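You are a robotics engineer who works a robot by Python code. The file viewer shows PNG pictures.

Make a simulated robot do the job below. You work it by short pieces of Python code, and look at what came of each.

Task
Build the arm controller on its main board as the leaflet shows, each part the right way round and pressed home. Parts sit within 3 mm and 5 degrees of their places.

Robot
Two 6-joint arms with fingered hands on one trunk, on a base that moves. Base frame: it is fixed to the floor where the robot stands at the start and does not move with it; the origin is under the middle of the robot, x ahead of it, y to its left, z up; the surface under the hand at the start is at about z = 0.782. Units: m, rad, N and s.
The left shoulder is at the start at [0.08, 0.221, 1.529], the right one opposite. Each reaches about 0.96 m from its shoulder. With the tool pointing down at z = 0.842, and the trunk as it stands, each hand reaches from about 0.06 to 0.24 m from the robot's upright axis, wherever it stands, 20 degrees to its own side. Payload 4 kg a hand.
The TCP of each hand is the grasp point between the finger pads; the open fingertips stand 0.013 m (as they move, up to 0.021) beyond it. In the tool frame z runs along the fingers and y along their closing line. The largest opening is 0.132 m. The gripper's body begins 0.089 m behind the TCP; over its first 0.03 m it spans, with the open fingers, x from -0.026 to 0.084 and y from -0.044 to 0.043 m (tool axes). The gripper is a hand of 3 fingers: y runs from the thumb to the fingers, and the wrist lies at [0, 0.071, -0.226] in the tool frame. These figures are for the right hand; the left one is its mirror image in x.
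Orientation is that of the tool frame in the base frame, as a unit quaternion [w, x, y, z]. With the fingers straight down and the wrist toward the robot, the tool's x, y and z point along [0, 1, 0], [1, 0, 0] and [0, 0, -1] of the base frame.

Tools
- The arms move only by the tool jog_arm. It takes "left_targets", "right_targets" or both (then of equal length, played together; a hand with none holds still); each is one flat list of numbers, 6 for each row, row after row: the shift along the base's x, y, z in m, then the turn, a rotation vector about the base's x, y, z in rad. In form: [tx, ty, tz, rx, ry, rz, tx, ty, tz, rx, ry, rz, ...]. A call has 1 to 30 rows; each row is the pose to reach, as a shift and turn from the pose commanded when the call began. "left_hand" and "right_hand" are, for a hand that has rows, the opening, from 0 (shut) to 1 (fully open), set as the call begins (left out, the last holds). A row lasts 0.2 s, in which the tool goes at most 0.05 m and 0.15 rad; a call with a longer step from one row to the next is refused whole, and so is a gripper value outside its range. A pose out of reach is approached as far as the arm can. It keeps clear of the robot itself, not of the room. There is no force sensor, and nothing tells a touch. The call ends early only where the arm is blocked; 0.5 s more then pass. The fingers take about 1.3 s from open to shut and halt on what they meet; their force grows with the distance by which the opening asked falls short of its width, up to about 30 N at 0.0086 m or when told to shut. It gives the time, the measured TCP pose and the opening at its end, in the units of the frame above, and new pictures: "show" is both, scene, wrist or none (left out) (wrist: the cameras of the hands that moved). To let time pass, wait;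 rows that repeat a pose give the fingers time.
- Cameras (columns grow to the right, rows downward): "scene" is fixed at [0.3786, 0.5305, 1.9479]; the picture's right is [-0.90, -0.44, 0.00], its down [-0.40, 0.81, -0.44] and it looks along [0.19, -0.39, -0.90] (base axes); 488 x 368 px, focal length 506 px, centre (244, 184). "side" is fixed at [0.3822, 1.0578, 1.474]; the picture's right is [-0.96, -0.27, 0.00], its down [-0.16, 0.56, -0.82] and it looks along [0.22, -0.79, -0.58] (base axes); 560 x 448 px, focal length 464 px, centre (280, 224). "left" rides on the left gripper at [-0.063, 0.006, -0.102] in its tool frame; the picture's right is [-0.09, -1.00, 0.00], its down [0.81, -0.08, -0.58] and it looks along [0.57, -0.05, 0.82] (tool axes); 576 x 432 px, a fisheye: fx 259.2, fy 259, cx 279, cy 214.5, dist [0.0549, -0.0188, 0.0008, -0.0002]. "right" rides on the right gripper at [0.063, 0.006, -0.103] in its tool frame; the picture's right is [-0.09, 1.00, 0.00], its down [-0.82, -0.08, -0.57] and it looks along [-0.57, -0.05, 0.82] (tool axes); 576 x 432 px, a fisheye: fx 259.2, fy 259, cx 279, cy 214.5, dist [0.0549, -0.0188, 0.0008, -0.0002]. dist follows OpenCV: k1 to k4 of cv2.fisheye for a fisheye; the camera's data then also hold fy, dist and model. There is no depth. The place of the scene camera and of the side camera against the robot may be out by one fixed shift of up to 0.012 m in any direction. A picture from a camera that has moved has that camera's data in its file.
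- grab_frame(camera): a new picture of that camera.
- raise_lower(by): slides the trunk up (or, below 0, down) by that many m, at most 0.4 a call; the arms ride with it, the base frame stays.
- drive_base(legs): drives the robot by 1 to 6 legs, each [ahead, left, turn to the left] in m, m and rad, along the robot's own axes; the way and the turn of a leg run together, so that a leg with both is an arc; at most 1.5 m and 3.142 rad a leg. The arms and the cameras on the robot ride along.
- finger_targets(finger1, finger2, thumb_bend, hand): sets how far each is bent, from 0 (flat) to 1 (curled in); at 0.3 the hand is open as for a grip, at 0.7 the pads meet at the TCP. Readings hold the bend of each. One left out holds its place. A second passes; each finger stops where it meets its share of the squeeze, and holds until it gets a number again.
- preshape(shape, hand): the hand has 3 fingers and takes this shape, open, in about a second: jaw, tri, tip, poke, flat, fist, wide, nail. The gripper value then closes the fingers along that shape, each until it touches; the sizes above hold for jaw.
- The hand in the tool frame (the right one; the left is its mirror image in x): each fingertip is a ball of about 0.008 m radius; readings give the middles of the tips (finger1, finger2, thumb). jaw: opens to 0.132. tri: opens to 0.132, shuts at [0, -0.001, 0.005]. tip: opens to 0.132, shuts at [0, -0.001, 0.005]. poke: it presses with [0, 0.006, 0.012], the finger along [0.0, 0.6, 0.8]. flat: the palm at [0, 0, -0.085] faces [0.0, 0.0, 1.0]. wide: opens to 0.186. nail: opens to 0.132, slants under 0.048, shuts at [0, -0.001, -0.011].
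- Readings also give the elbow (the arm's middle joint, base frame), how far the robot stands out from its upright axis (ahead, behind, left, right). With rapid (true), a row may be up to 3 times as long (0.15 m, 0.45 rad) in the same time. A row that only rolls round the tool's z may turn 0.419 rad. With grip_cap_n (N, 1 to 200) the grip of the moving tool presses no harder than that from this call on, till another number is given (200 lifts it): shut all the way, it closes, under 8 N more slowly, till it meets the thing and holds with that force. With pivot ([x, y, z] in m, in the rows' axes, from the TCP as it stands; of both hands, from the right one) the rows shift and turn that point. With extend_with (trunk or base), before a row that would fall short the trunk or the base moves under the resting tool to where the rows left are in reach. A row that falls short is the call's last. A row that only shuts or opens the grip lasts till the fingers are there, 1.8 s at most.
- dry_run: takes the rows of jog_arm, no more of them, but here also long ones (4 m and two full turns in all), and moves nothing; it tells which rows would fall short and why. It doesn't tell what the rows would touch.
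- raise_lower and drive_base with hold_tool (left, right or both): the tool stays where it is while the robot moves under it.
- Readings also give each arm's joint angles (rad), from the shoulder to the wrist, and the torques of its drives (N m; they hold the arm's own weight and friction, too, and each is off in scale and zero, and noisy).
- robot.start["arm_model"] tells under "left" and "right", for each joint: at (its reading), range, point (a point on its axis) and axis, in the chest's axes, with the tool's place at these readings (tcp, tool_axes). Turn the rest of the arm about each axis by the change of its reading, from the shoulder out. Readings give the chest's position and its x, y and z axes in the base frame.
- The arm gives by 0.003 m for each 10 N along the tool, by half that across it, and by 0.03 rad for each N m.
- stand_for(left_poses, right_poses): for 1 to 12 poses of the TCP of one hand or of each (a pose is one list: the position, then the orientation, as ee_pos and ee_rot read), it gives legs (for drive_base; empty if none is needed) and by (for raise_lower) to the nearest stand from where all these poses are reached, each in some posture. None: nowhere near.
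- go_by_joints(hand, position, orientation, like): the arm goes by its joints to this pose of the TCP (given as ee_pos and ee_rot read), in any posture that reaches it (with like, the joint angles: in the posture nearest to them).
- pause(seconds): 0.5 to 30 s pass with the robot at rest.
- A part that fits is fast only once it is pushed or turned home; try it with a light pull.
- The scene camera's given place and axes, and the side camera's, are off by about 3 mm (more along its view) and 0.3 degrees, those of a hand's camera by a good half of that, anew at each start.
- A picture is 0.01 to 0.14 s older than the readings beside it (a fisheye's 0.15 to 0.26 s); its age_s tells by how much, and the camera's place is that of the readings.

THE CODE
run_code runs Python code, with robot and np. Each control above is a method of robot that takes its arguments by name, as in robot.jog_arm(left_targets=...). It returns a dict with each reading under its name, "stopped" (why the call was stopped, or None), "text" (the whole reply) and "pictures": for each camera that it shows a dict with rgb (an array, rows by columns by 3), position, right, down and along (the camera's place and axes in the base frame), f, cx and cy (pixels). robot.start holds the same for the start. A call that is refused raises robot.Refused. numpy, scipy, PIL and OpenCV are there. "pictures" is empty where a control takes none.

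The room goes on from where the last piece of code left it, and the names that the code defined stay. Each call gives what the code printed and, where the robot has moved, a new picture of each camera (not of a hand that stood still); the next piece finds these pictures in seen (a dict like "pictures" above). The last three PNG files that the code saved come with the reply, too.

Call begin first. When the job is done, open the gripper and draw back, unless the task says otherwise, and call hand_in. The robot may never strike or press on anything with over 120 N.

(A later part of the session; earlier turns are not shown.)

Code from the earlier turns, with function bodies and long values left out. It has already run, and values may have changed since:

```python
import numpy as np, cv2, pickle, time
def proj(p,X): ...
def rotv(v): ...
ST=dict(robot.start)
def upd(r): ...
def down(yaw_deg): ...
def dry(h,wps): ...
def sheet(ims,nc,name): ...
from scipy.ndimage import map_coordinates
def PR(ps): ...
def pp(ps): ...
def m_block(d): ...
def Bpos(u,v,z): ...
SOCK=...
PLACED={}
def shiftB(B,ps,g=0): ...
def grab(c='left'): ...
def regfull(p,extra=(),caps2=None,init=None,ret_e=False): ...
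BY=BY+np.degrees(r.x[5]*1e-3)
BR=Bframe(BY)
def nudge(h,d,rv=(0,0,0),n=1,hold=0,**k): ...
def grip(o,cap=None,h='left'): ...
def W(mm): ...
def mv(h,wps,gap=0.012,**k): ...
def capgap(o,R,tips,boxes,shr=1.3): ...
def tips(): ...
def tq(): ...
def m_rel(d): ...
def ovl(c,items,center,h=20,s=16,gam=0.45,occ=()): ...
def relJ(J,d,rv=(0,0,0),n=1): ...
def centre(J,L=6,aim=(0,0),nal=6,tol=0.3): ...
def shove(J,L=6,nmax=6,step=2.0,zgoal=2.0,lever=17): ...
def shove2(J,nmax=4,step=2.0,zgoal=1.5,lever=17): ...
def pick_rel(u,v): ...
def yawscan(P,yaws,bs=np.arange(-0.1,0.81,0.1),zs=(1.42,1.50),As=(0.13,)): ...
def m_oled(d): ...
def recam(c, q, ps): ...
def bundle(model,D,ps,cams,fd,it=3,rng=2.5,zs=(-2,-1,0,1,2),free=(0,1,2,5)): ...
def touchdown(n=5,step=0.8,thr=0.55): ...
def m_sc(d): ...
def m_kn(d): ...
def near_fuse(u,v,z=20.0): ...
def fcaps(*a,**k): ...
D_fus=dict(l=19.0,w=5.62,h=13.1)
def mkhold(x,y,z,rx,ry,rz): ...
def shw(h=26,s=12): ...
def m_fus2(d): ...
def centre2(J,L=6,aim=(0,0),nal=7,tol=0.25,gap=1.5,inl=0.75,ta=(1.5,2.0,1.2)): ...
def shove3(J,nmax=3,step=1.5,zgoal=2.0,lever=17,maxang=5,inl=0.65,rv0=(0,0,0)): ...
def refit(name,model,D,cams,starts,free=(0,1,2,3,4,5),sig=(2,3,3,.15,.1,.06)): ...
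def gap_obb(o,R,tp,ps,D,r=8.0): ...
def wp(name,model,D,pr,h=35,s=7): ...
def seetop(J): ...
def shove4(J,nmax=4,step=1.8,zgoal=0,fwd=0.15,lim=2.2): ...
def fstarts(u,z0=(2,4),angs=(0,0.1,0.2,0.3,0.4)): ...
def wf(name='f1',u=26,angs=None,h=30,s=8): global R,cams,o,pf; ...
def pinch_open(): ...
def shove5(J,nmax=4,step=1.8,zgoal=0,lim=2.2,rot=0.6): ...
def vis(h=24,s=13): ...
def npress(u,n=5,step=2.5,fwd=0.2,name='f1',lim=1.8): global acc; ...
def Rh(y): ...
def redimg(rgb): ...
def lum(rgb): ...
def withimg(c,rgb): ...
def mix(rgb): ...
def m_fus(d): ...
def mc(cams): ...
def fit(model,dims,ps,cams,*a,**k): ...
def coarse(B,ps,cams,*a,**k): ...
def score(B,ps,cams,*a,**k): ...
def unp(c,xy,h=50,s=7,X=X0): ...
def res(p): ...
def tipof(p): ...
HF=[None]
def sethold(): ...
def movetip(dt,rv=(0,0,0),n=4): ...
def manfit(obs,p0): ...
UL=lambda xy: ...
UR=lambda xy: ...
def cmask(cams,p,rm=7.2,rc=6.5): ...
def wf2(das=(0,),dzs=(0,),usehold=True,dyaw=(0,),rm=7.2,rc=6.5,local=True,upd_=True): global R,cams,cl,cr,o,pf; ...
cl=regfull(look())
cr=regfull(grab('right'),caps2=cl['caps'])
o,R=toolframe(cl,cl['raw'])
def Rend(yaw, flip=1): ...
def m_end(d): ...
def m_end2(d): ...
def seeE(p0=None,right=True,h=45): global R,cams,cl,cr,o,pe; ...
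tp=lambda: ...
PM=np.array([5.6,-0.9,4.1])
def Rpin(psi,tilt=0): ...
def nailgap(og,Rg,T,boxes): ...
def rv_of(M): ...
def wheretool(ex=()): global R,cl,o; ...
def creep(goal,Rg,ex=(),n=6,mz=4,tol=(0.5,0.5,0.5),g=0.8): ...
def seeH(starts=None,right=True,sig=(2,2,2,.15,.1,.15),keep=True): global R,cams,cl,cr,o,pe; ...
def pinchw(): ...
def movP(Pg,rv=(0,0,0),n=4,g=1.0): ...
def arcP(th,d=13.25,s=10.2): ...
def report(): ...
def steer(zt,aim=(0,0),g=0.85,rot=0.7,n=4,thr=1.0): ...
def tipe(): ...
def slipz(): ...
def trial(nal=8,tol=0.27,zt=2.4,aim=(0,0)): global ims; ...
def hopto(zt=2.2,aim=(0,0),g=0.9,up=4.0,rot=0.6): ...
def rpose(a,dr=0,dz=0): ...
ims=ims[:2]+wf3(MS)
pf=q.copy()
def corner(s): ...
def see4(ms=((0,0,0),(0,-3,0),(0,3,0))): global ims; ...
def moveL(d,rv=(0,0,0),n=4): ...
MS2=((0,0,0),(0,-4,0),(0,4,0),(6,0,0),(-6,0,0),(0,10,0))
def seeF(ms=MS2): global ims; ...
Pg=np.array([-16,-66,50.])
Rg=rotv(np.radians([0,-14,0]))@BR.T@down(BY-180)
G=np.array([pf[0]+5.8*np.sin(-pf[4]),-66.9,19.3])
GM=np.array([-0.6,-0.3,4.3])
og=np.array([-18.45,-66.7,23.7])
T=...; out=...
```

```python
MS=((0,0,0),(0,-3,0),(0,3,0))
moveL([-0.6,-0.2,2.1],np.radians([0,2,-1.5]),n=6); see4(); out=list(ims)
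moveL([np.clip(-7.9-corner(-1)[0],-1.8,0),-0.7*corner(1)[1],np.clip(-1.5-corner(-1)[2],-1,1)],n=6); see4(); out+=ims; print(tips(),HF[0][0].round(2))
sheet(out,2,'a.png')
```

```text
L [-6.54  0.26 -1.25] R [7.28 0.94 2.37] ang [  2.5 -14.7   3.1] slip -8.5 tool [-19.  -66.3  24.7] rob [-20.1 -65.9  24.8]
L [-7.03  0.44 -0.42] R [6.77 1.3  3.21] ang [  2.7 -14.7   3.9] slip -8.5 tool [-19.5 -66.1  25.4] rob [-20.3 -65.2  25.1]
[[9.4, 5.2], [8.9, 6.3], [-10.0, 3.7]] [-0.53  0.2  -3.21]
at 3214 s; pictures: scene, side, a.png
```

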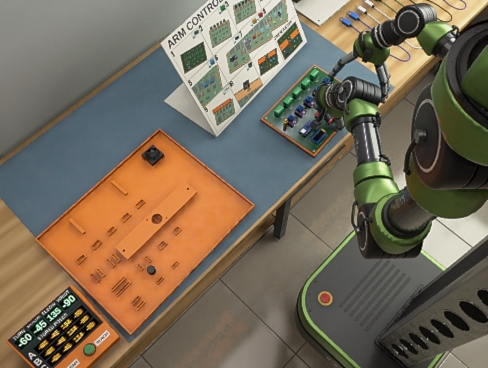

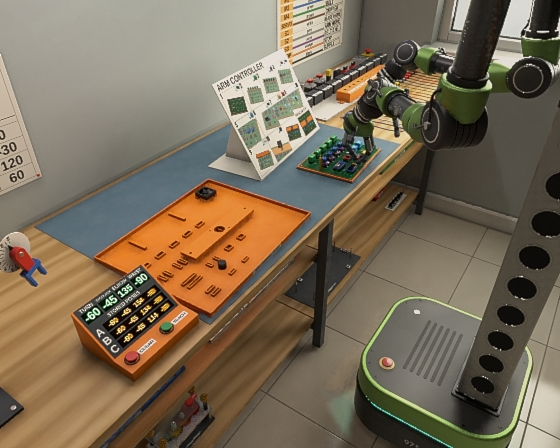

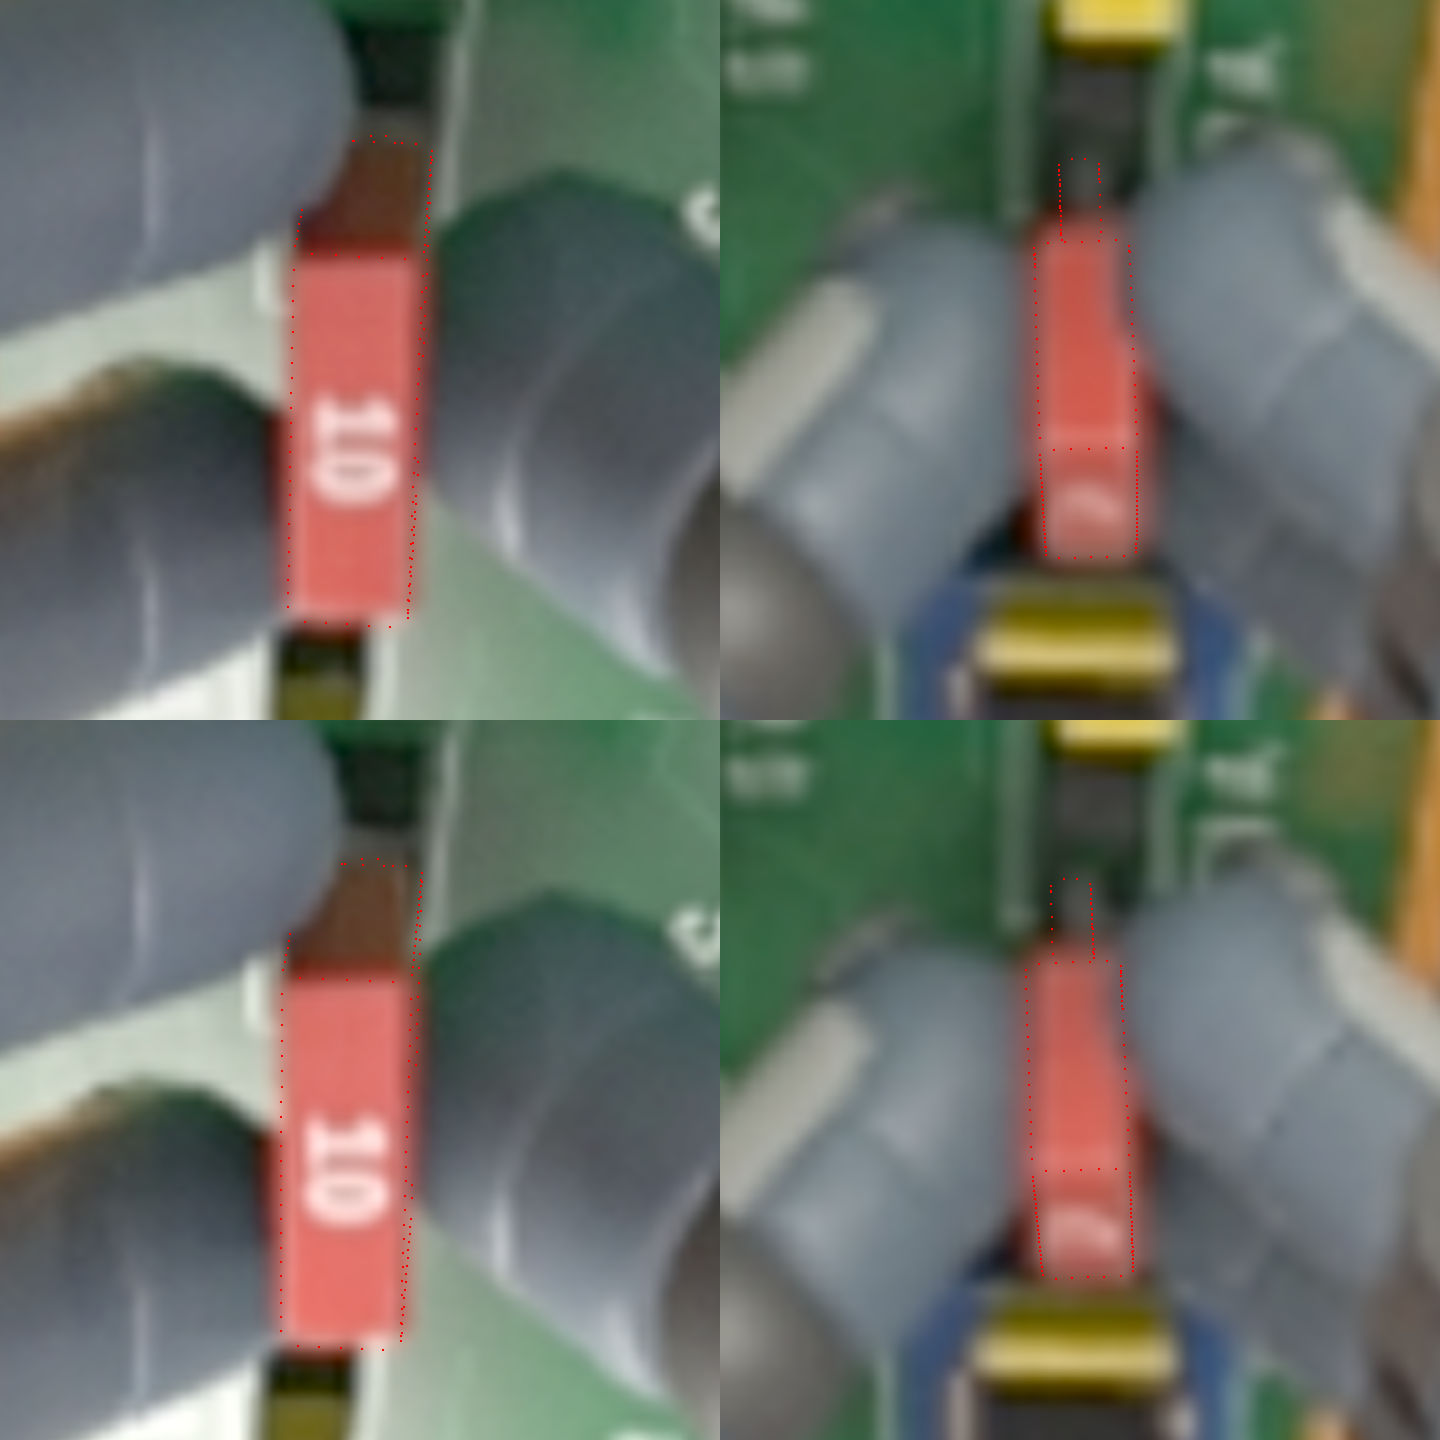

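```python
moveL([-0.3,-0.4,-0.8],np.radians([-2,5,-3.5]),n=8); see4(); print(tips(),HF[0][0].round(2)); sheet(ims,2,'a.png')
```

```text
L [-7.43 -0.03 -1.48] R [6.73 0.37 0.45] ang [ 3.8 -7.7  1.9] slip -7.8 tool [-18.  -67.   23.9] rob [-19.  -66.6  23.7]
[[9.4, 5.2], [8.4, 5.6], [-10.0, 3.7]] [-0.24  0.39 -3.07]
at 3218 s; pictures: scene, left, side, a.png
```

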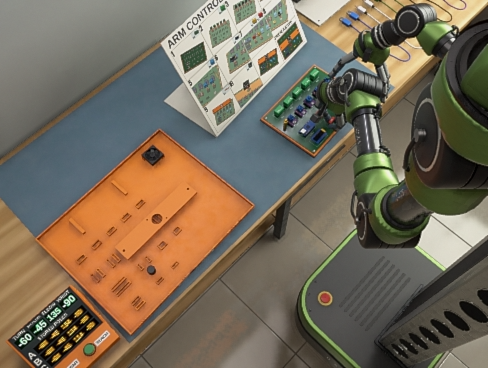

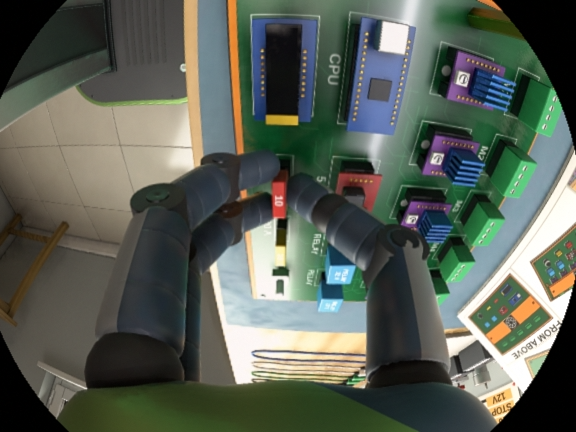

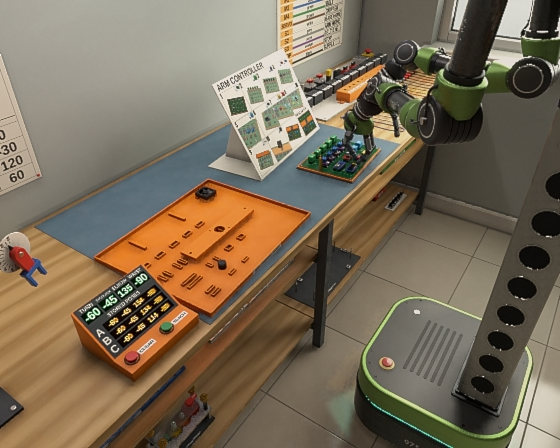

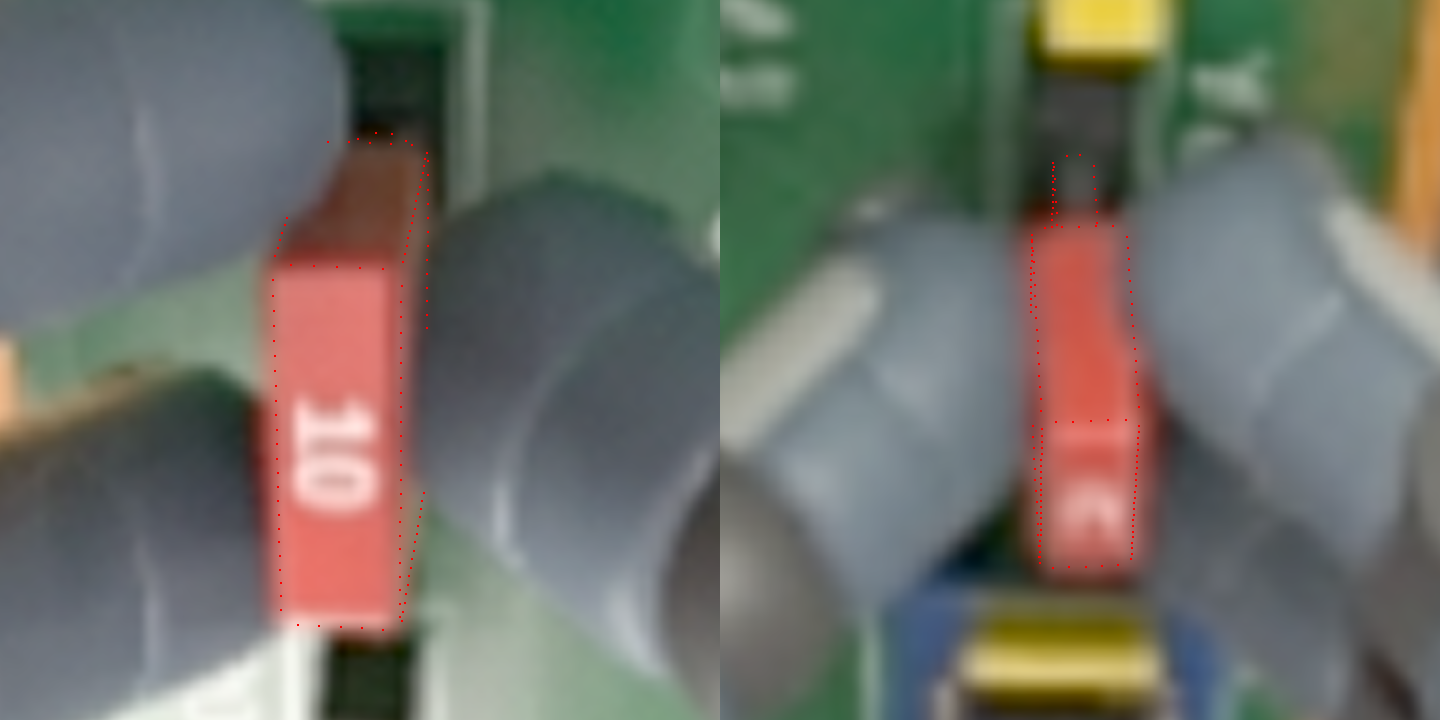

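```python
moveL([-0.25,0.25,-0.6],np.radians([-1,4.5,-2.2]),n=8); see4(); print(tips(),HF[0][0].round(2)); sheet(ims,2,'a.png')
```

```text
L [-8.12  0.24 -1.99] R [ 6.13  0.28 -0.75] ang [ 1.3 -5.   0.2] slip -8.3 tool [-17.6 -66.2  22.7] rob [-18.8 -65.8  23.1]
[[9.4, 5.2], [7.6, 5.1], [-10.0, 3.7]] [-0.64  0.29 -3.55]
at 3220 s; pictures: scene, left, side, a.png
```

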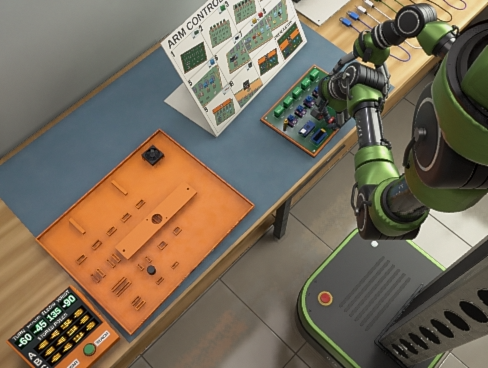

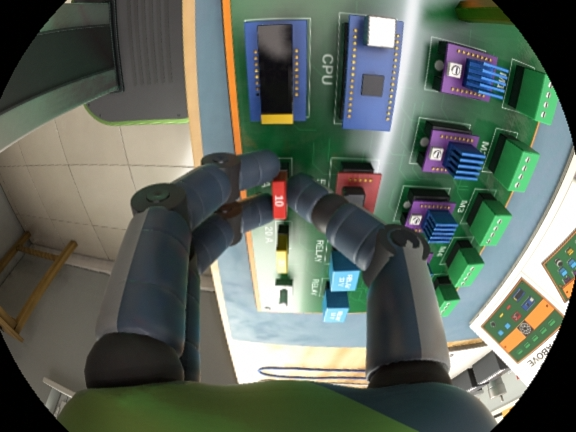

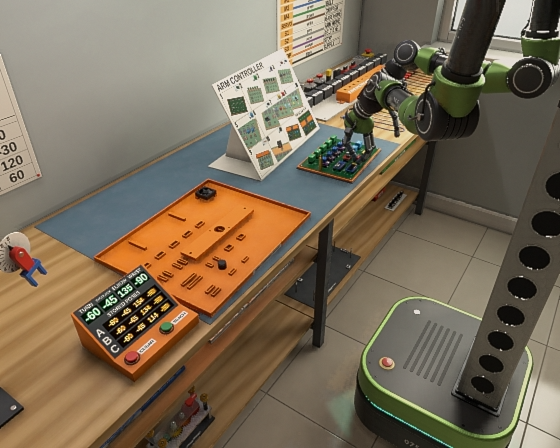

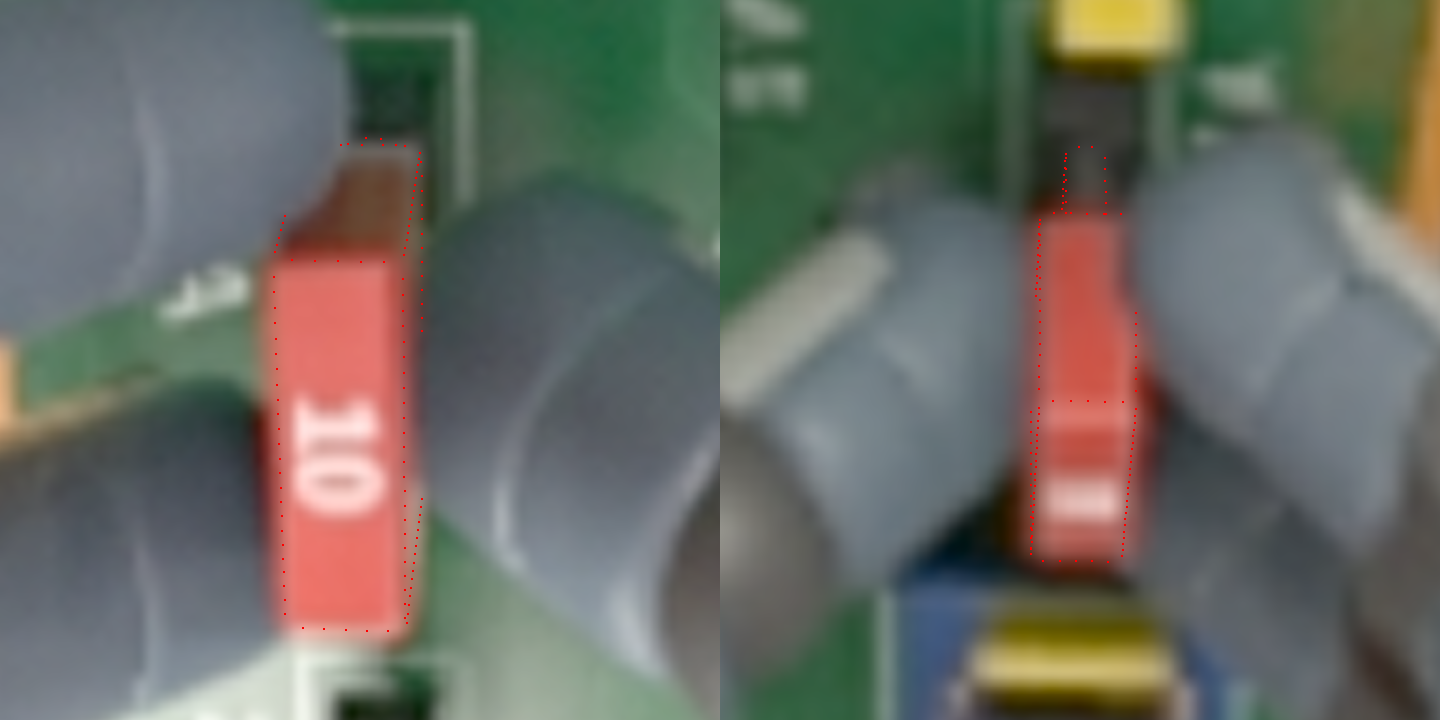

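```python
moveL([0.15,0.0,-0.9],np.radians([0,4.0,0.8]),n=8); see4(); print(tips(),HF[0][0].round(2),tq()); sheet(ims,2,'a.png')
```

```text
L [-7.64  0.   -1.6 ] R [ 6.66  0.14 -1.34] ang [ 1.9 -1.   0.6] slip -8.7 tool [-16.2 -66.4  22.2] rob [-17.2 -66.1  23.3]
[[9.4, 5.2], [7.6, 5.1], [-10.0, 3.7]] [-0.44  0.46 -3.97] [9.39 5.44]
at 3222 s; pictures: scene, left, side, a.png
```

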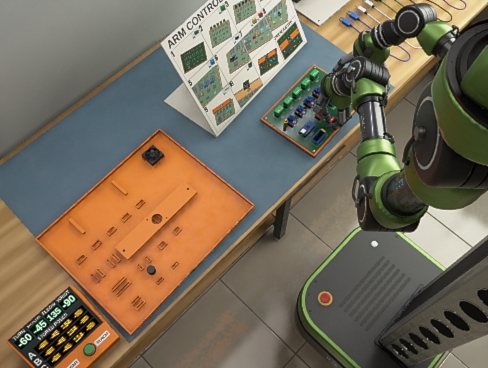

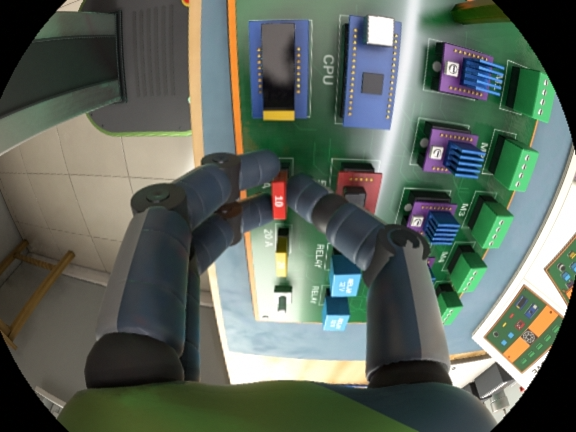

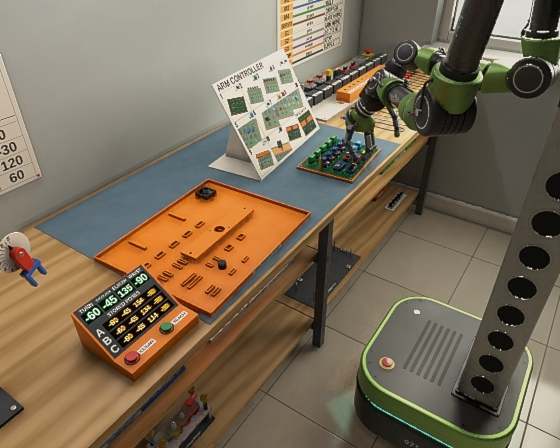

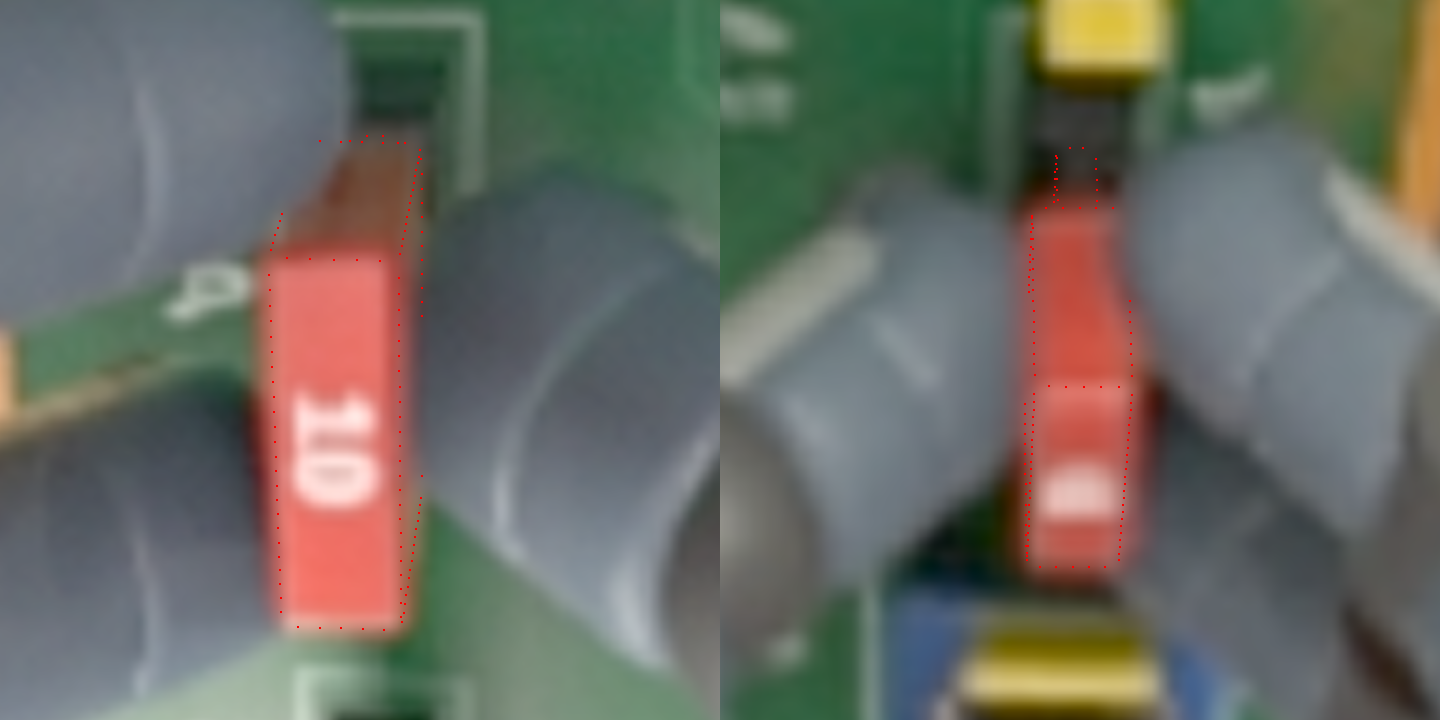

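```python
moveL([0.1,0.15,-1.6],n=6); see4(); print(tips(),HF[0][0].round(2),tq(),pp(pf)); sheet(ims,2,'a.png')
```

```text
L [-7.14  0.21 -1.93] R [ 7.15  0.1  -1.7 ] ang [-0.8 -0.9 -0.5] slip -9.9 tool [-15.7 -65.7  20.9] rob [-16.6 -63.8  20.4]
[[10.1, 4.0], [9.1, 5.6], [-10.0, 3.7]] [-0.42  0.23 -4.95] [10.23  5.76] [-16.02 -65.50 25.88 | -0.8 -0.9 -0.5]
at 3224 s; pictures: scene, side, a.png
```

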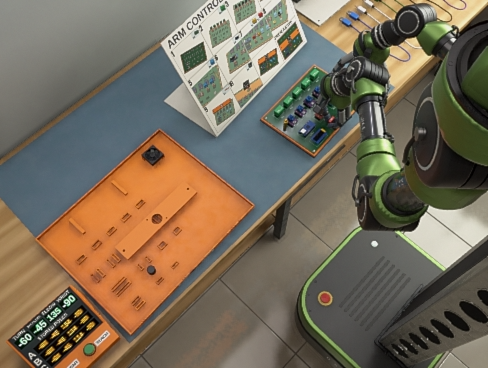

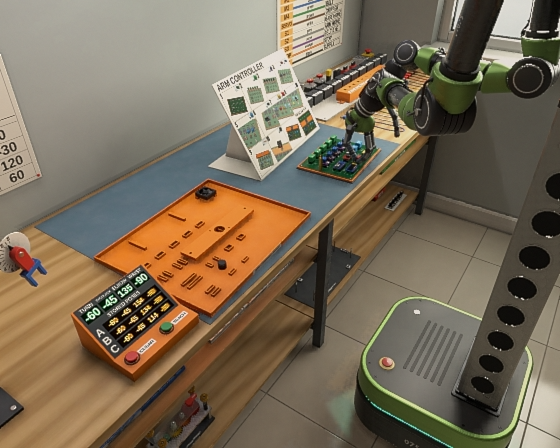

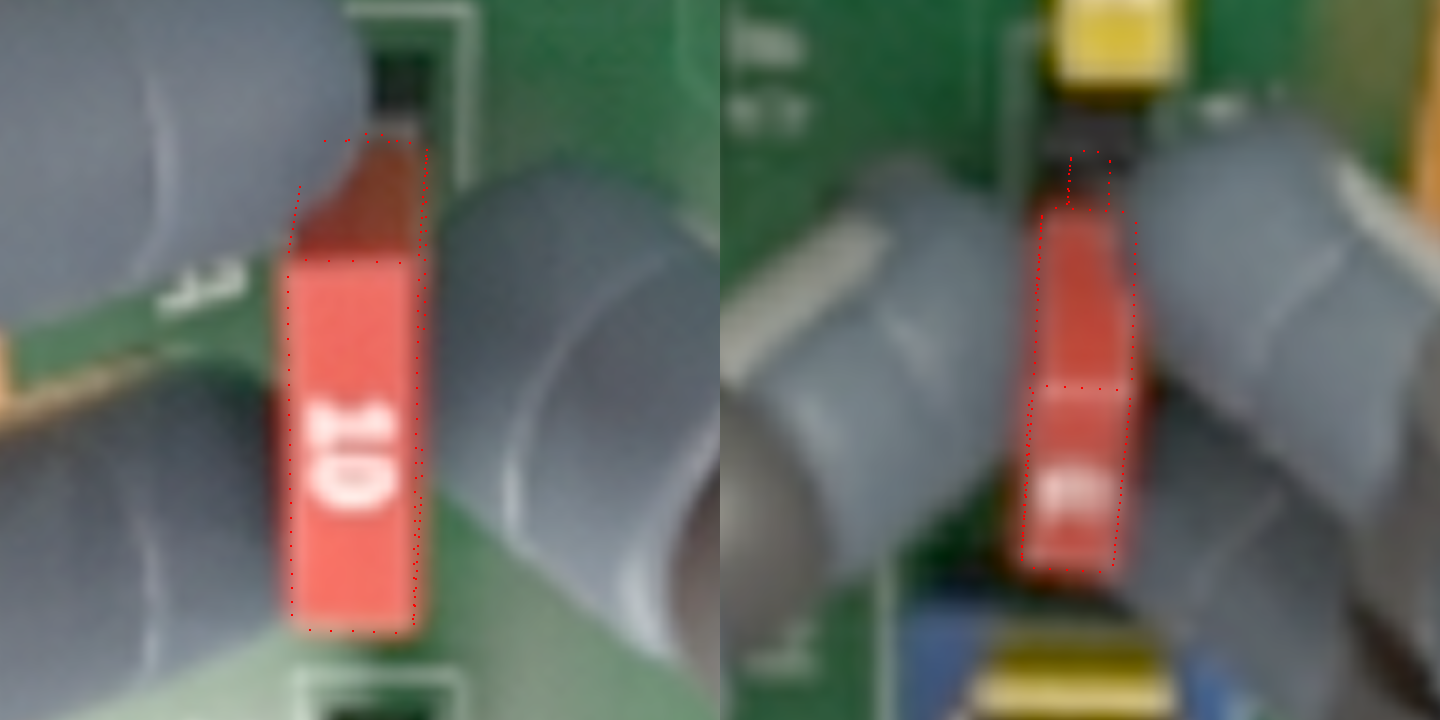

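```python
nudge('left',BR@np.array([0,-0.3,0.6])/1000,n=2)
grip(W(8.5),5); upd(robot.pause(seconds=1.5)); print(tp())
MS2=((0,0,0),(6,0,0),(-6,0,0),(12,0,0),(-12,0,0),(0,4,0),(0,-4,0))
seeF(); out=list(ims)
R0_=BR.T@down(BY-180); rv=rv_of(R0_@R.T); print(np.degrees(rv).round(1))
nudge('left',BR@np.array([0,0,9])/1000,n=6); seeF(); out+=ims; print(pp(pf))
sheet(out,2,'a.png')
```

```text
[[-12.4, 11.8, 4.9], [11.8, 11.4, 4.6], [0.6, -11.3, 3.0]]
L [-7.12  0.16 -2.06] R [ 7.17 -0.21 -1.64] ang [ 3.  -1.7 -1.4] slip -9.8 tool [-14.3 -66.4  20.2] rob [-15.4 -66.4  20.1]
   balls in part [[12.4, -12.4, -9.4], [3.0, 11.1, -10.2]] [[11.8, 4.9], [11.4, 4.6], [-11.3, 3.0]]
[ 4.1 -1.4  5.8]
L [-7.37  0.27 -2.03] R [ 6.92 -0.32 -1.71] ang [ 1.9 -1.2 -2.3] slip -3.2 tool [-15.8 -66.4  28. ] rob [-16.7 -65.4  28.5]
   balls in part [[12.4, -12.4, -3.2], [1.4, 13.1, -3.1]] [[11.8, 4.9], [11.3, 6.1], [-13.3, 3.9]]
[-16.38 -66.60 25.81 | 1.9 -1.2 -2.3]
at 3231 s; pictures: scene, left, side, a.png
```

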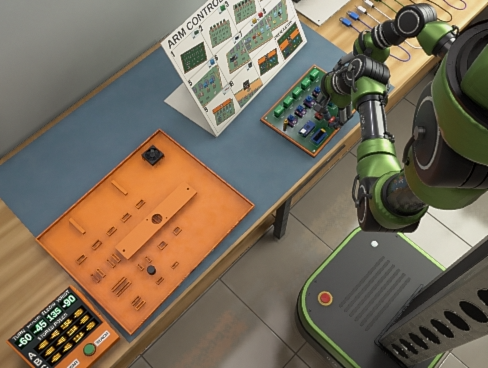

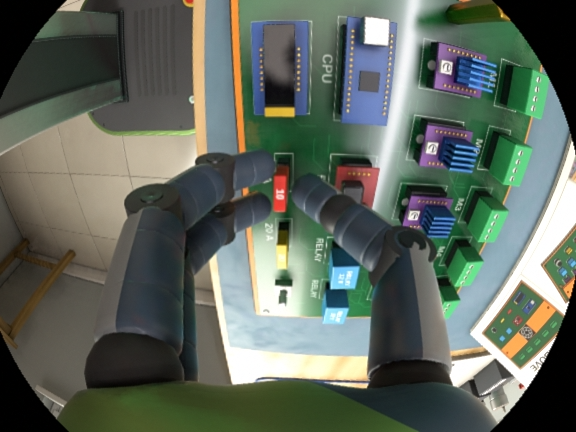

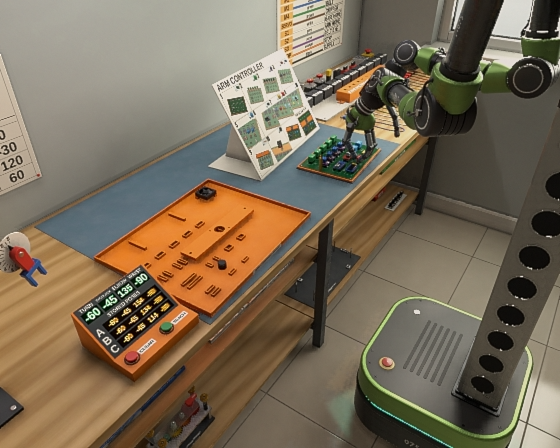

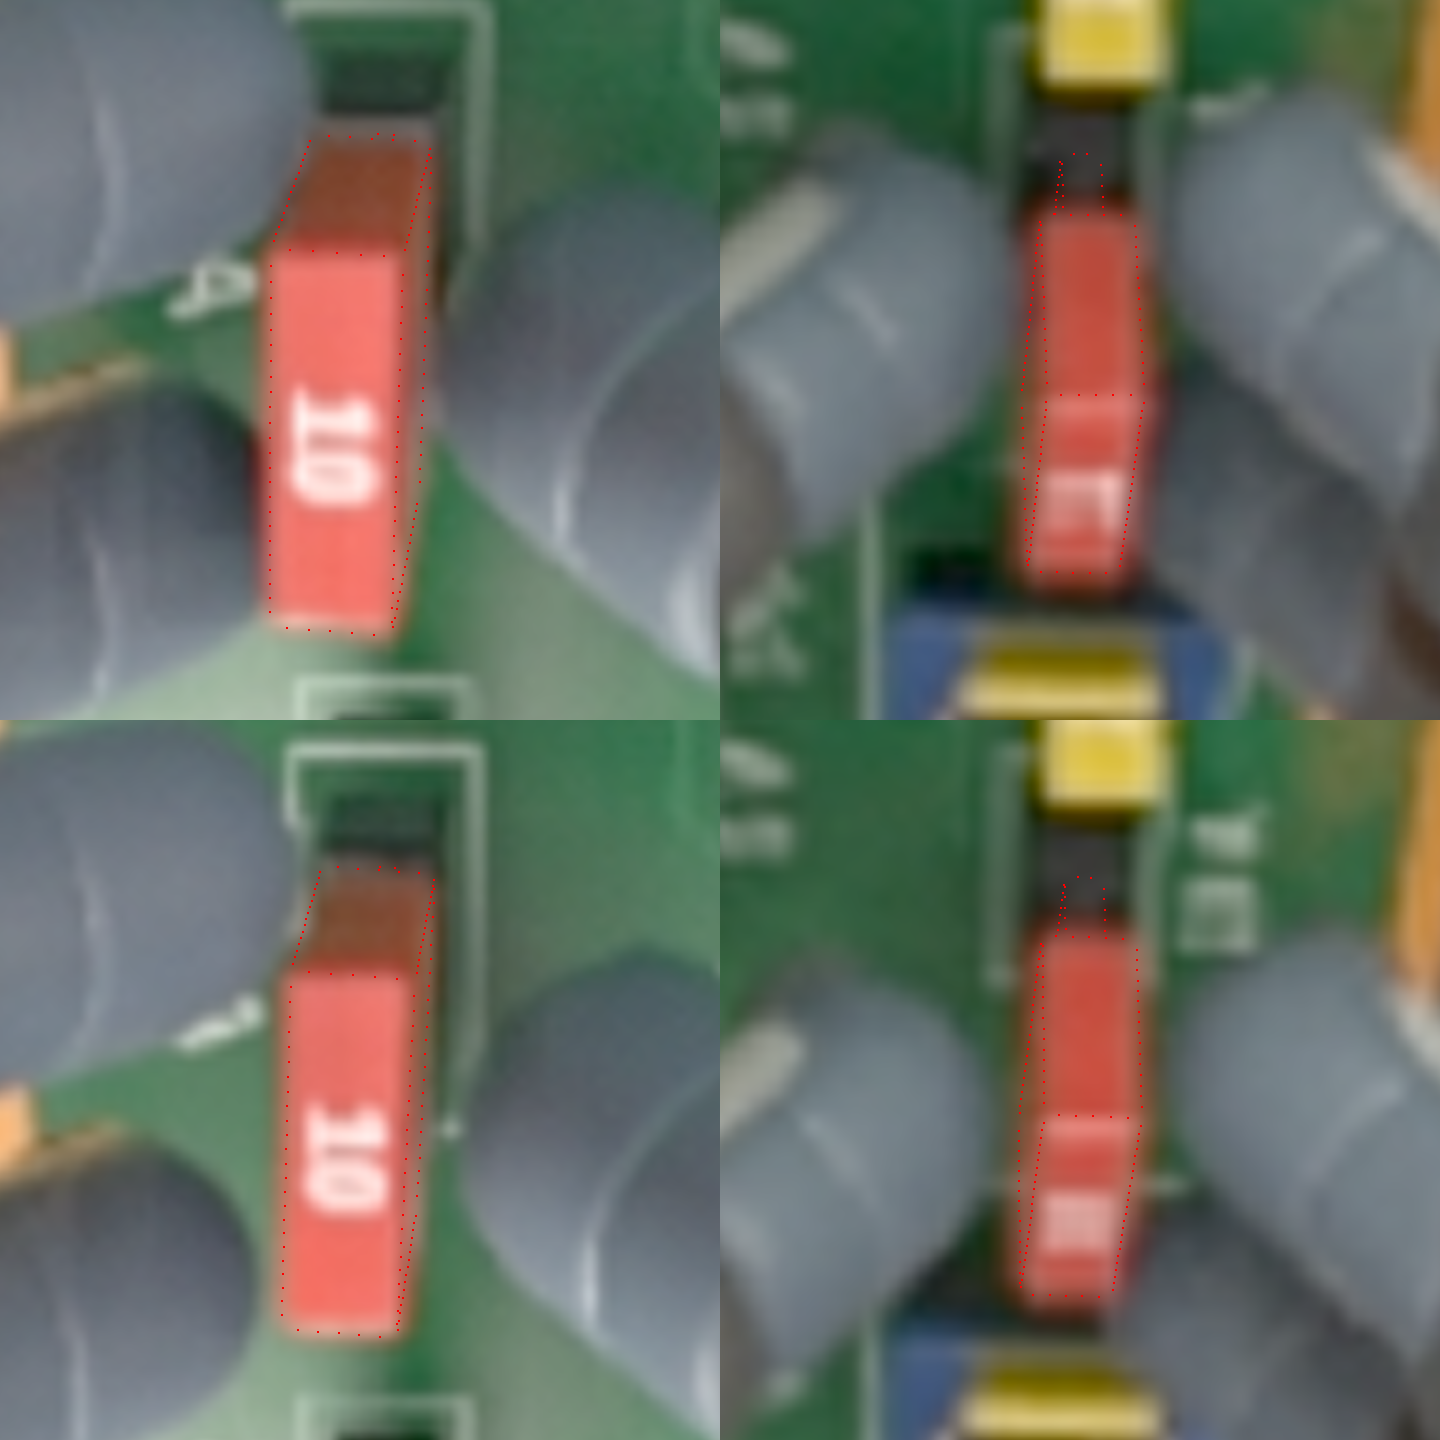

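```python
Rg=rotv(np.radians([2.0,0,0]))@BR.T@down(BY-180)
nudge('left',BR@np.array([0,0,14])/1000,n=5); wheretool(shiftB(m_fus(D_fus),pf,3))
nudge('left',[0,0,0],BR@rv_of(Rg@R.T),4); grip(W(1.0),200); upd(robot.pause(seconds=0.5)); print(tp())
T=np.array(ST['left_fingertips'])*1000; VM=np.array([-0.6,((T[0,1]+T[1,1])/2+T[2,1])/2,((T[0,2]+T[1,2])/2+T[2,2])/2]); print(VM,(Rg@(T[2]-(T[0]+T[1])/2)).round(1))
og=np.array([-16.1,-66.2,25.8+7.0])-Rg@VM
creep(og,Rg,shiftB(m_fus(D_fus),pf,3),n=6,mz=4,tol=(0.45,0.45,0.8))
seeF(MS2[:3]); sheet(ims,2,'a.png'); print(pp(pf))
```

```text
[[-11.4, 0.6, 2.8], [11.5, 1.4, 3.8], [-0.1, 1.1, -0.1]]
[-0.6   1.05  1.6 ] [-0.1 -0.2  3.4]
  at [-15.6 -67.   42.8] err [ 0.1  1.8 -8.3] [ 0.3 -0.2 -0.3] [[0.6, 2.8], [1.4, 3.8], [1.1, -0.1]]
  at [-15.1 -65.9  39.2] err [-0.4  0.7 -4.8] [ 0.3 -0.2 -0.3] [[0.6, 2.8], [1.4, 3.8], [1.1, -0.1]]
  at [-15.1 -64.2  37. ] err [-0.4 -1.  -2.5] [ 0.2 -0.1 -0.3] [[1.3, 1.6], [-0.3, 1.6], [1.6, -0.9]]
  at [-15.2 -64.8  36.3] err [-0.3 -0.4 -1.9] [ 0.1 -0.1 -0.3] [[1.3, 1.6], [-0.3, 1.6], [1.6, -0.9]]
  at [-15.7 -65.1  34.4] err [ 0.2 -0.1 -0. ] [ 0.2 -0.  -0.3] [[1.3, 1.6], [-0.3, 1.6], [1.6, -0.9]]
Traceback (most recent call last):
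  File "code366", line 8, in see4
    with contextlib.redirect_stdout(io.StringIO()): ims=wf3(ms)
                                                        ~~~^^^^
  File "code353", line 14, in wf3
    pf=refit('f0',m_block,D_fus,cams,st,sig=sig)
  File "code266", line 4, in refit
    p=coarse(B,np.array(p,float),cams,2,0.5,zs=(-1,0,1),occ=occl()); q,_,inf=fit(model,D,p,cams,free=free,sig=sig,srchs=(2,1.3,1),occ=occl()); sc=score(B,q,cams,occl())
  File "code307", line 11, in coarse
    def coarse(B,ps,cams,*a,**k): return _coarse0(B,ps,mc(cams),*a,**k)
                                         ~~~~~~~~^^^^^^^^^^^^^^^^^^^^^^
cv2.error: OpenCV(4.12.0) /io/opencv/modules/imgproc/src/imgwarp.cpp:1703: error: (-215:Assertion failed) !_map1.empty() in function 'remap'
at 3243 s; pictures: scene, left, side
```

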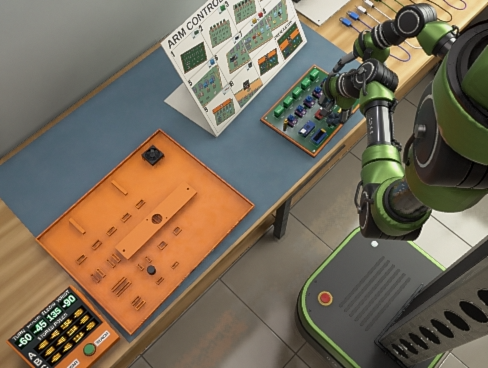

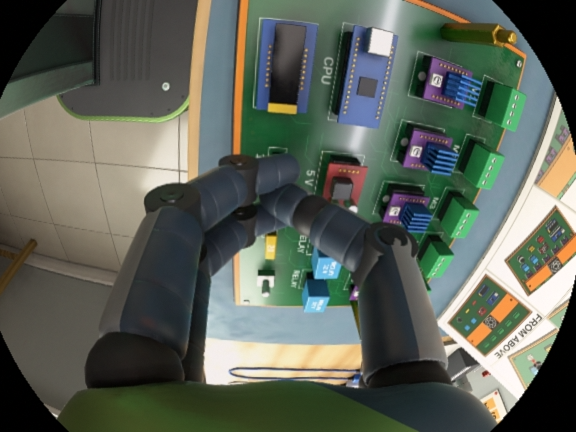

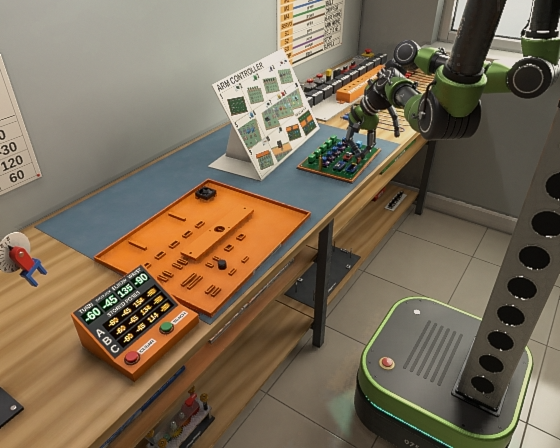

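```python
X0=np.array([-16,-66,20.]); print(tp(),tq())
sheet([ovl(dict(c,caps=[]),[(m_block(D_fus),pf)],X0,h=h_,s=s_,gam=0.6) for c,h_,s_ in((cl,45,9),(cr,27,15))],2,'a.png')
```

```text
[[-12.1, 1.3, 1.6], [12.0, -0.3, 1.6], [0.3, 1.6, -0.9]] [7.7  5.16]
at 3243 s; pictures: a.png
```

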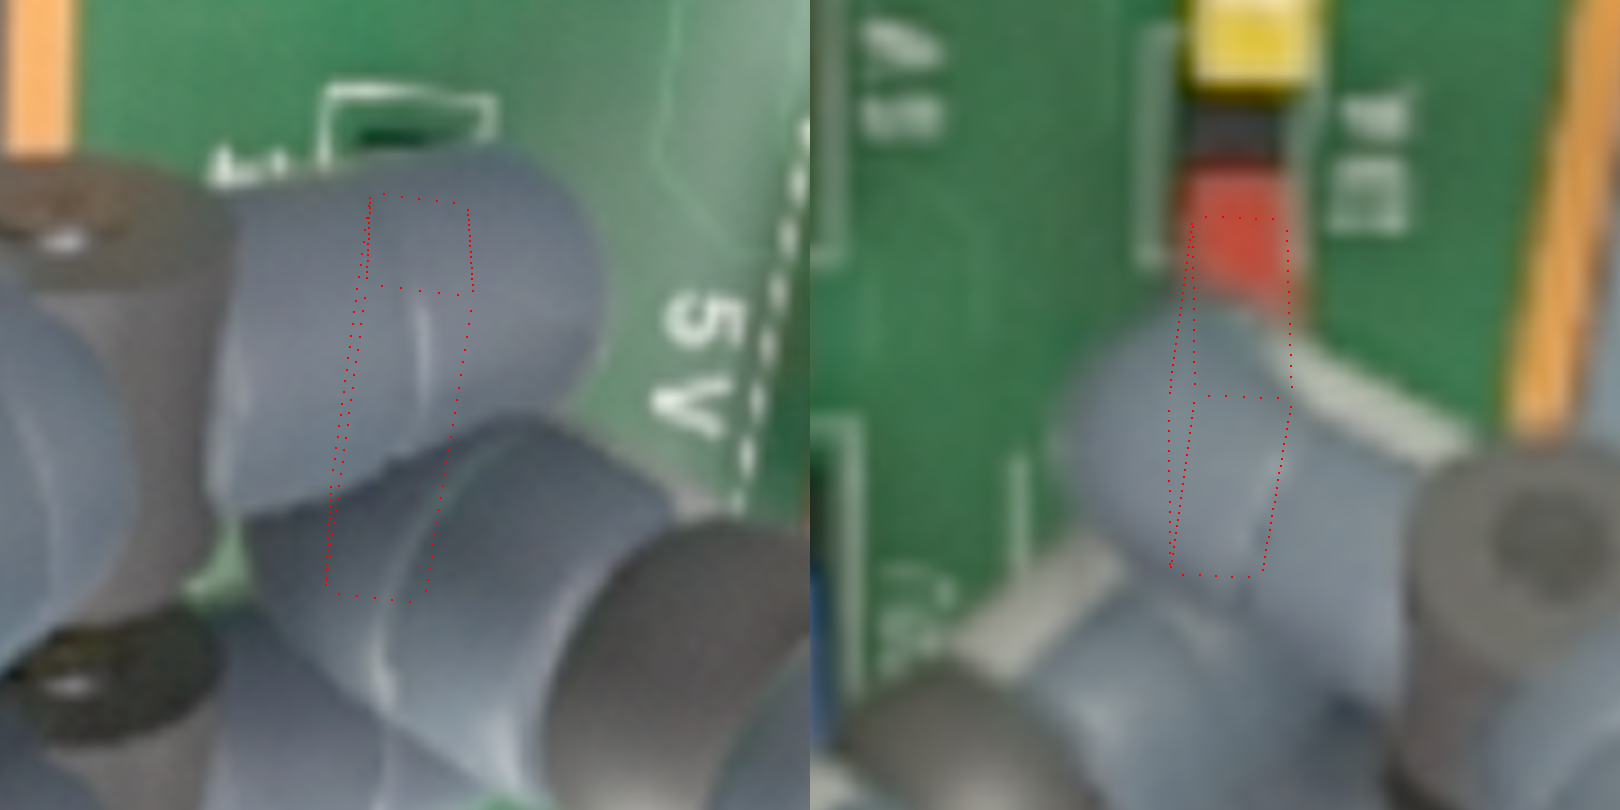

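```python
def lowedge(u0=-16,kind='red'):
    global cr
    cr=regfull(grab('right'),shiftB(m_block(D_fus),np.array([u0,-66.05,23,0,0,0]),5),caps2=cl['caps'])
    im=cr['rgb'].astype(float); red=im[...,0]-0.5*(im[...,1]+im[...,2]) if kind=='red' else 0.5*(im[...,0]+im[...,1])-im[...,2]
    def smp(X): uv=np.array(proj(cr,X)); return map_coordinates(red,[uv[:,1],uv[:,0]],order=1)
    zs=np.arange(5,16,0.1); pr=np.mean([smp(np.c_[np.full(len(zs),u0+9.5),np.full(len(zs),-66.05+dv),zs]) for dv in(-1,0,1)],0)
    thr=0.5*(pr[:10].mean()+pr.max()); ze=zs[np.argmax(pr>thr)]
    vs=np.arange(-74,-58,0.1); out=[]
    for z in(ze+2.5,ze+5):
        q=smp(np.c_[np.full(len(vs),u0+9.5),vs,np.full(len(vs),z)]); m=q>0.5*q.max(); out.append(round(vs[m].mean()+66.05,2))
    return round(ze,2),out
print(lowedge()); t0=tq(); acc=np.zeros(3)
for i in range(3):
    nudge('left',BR@np.array([0,0,-1.7])/1000,n=4); acc[2]-=1.7; wheretool(shiftB(m_fus(D_fus),pf,3)); le=lowedge(); print(le,o.round(1),tips(),(tq()-t0).round(1))
    if abs(le[1][1])>1.0: break
sheet([ovl(dict(c,caps=[]),[(m_block(D_fus),np.array([-16,-66.05,21.3,0,0,0]))],X0,h=h_,s=s_,gam=0.6) for c,h_,s_ in((cl,45,9),(cr,27,15))],2,'a.png')
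```

```text
(np.float64(9.7), [np.float64(-0.4), np.float64(-0.5)])
(np.float64(8.6), [np.float64(-0.3), np.float64(-0.3)]) [-15.5 -64.3  33.3] [[1.3, 1.6], [-0.3, 1.6], [1.6, -0.9]] [-1.1 -1.3]
(np.float64(8.5), [np.float64(-0.3), np.float64(-0.35)]) [-15.4 -64.6  33.2] [[0.0, 2.8], [-0.3, 1.6], [1.6, -0.9]] [-1.6 -1.5]
(np.float64(8.5), [np.float64(-0.45), np.float64(-0.55)]) [-15.4 -64.7  32.9] [[0.0, 2.8], [-0.3, 1.6], [1.6, -0.9]] [-2.9 -3. ]
at 3248 s; pictures: scene, side, a.png
```

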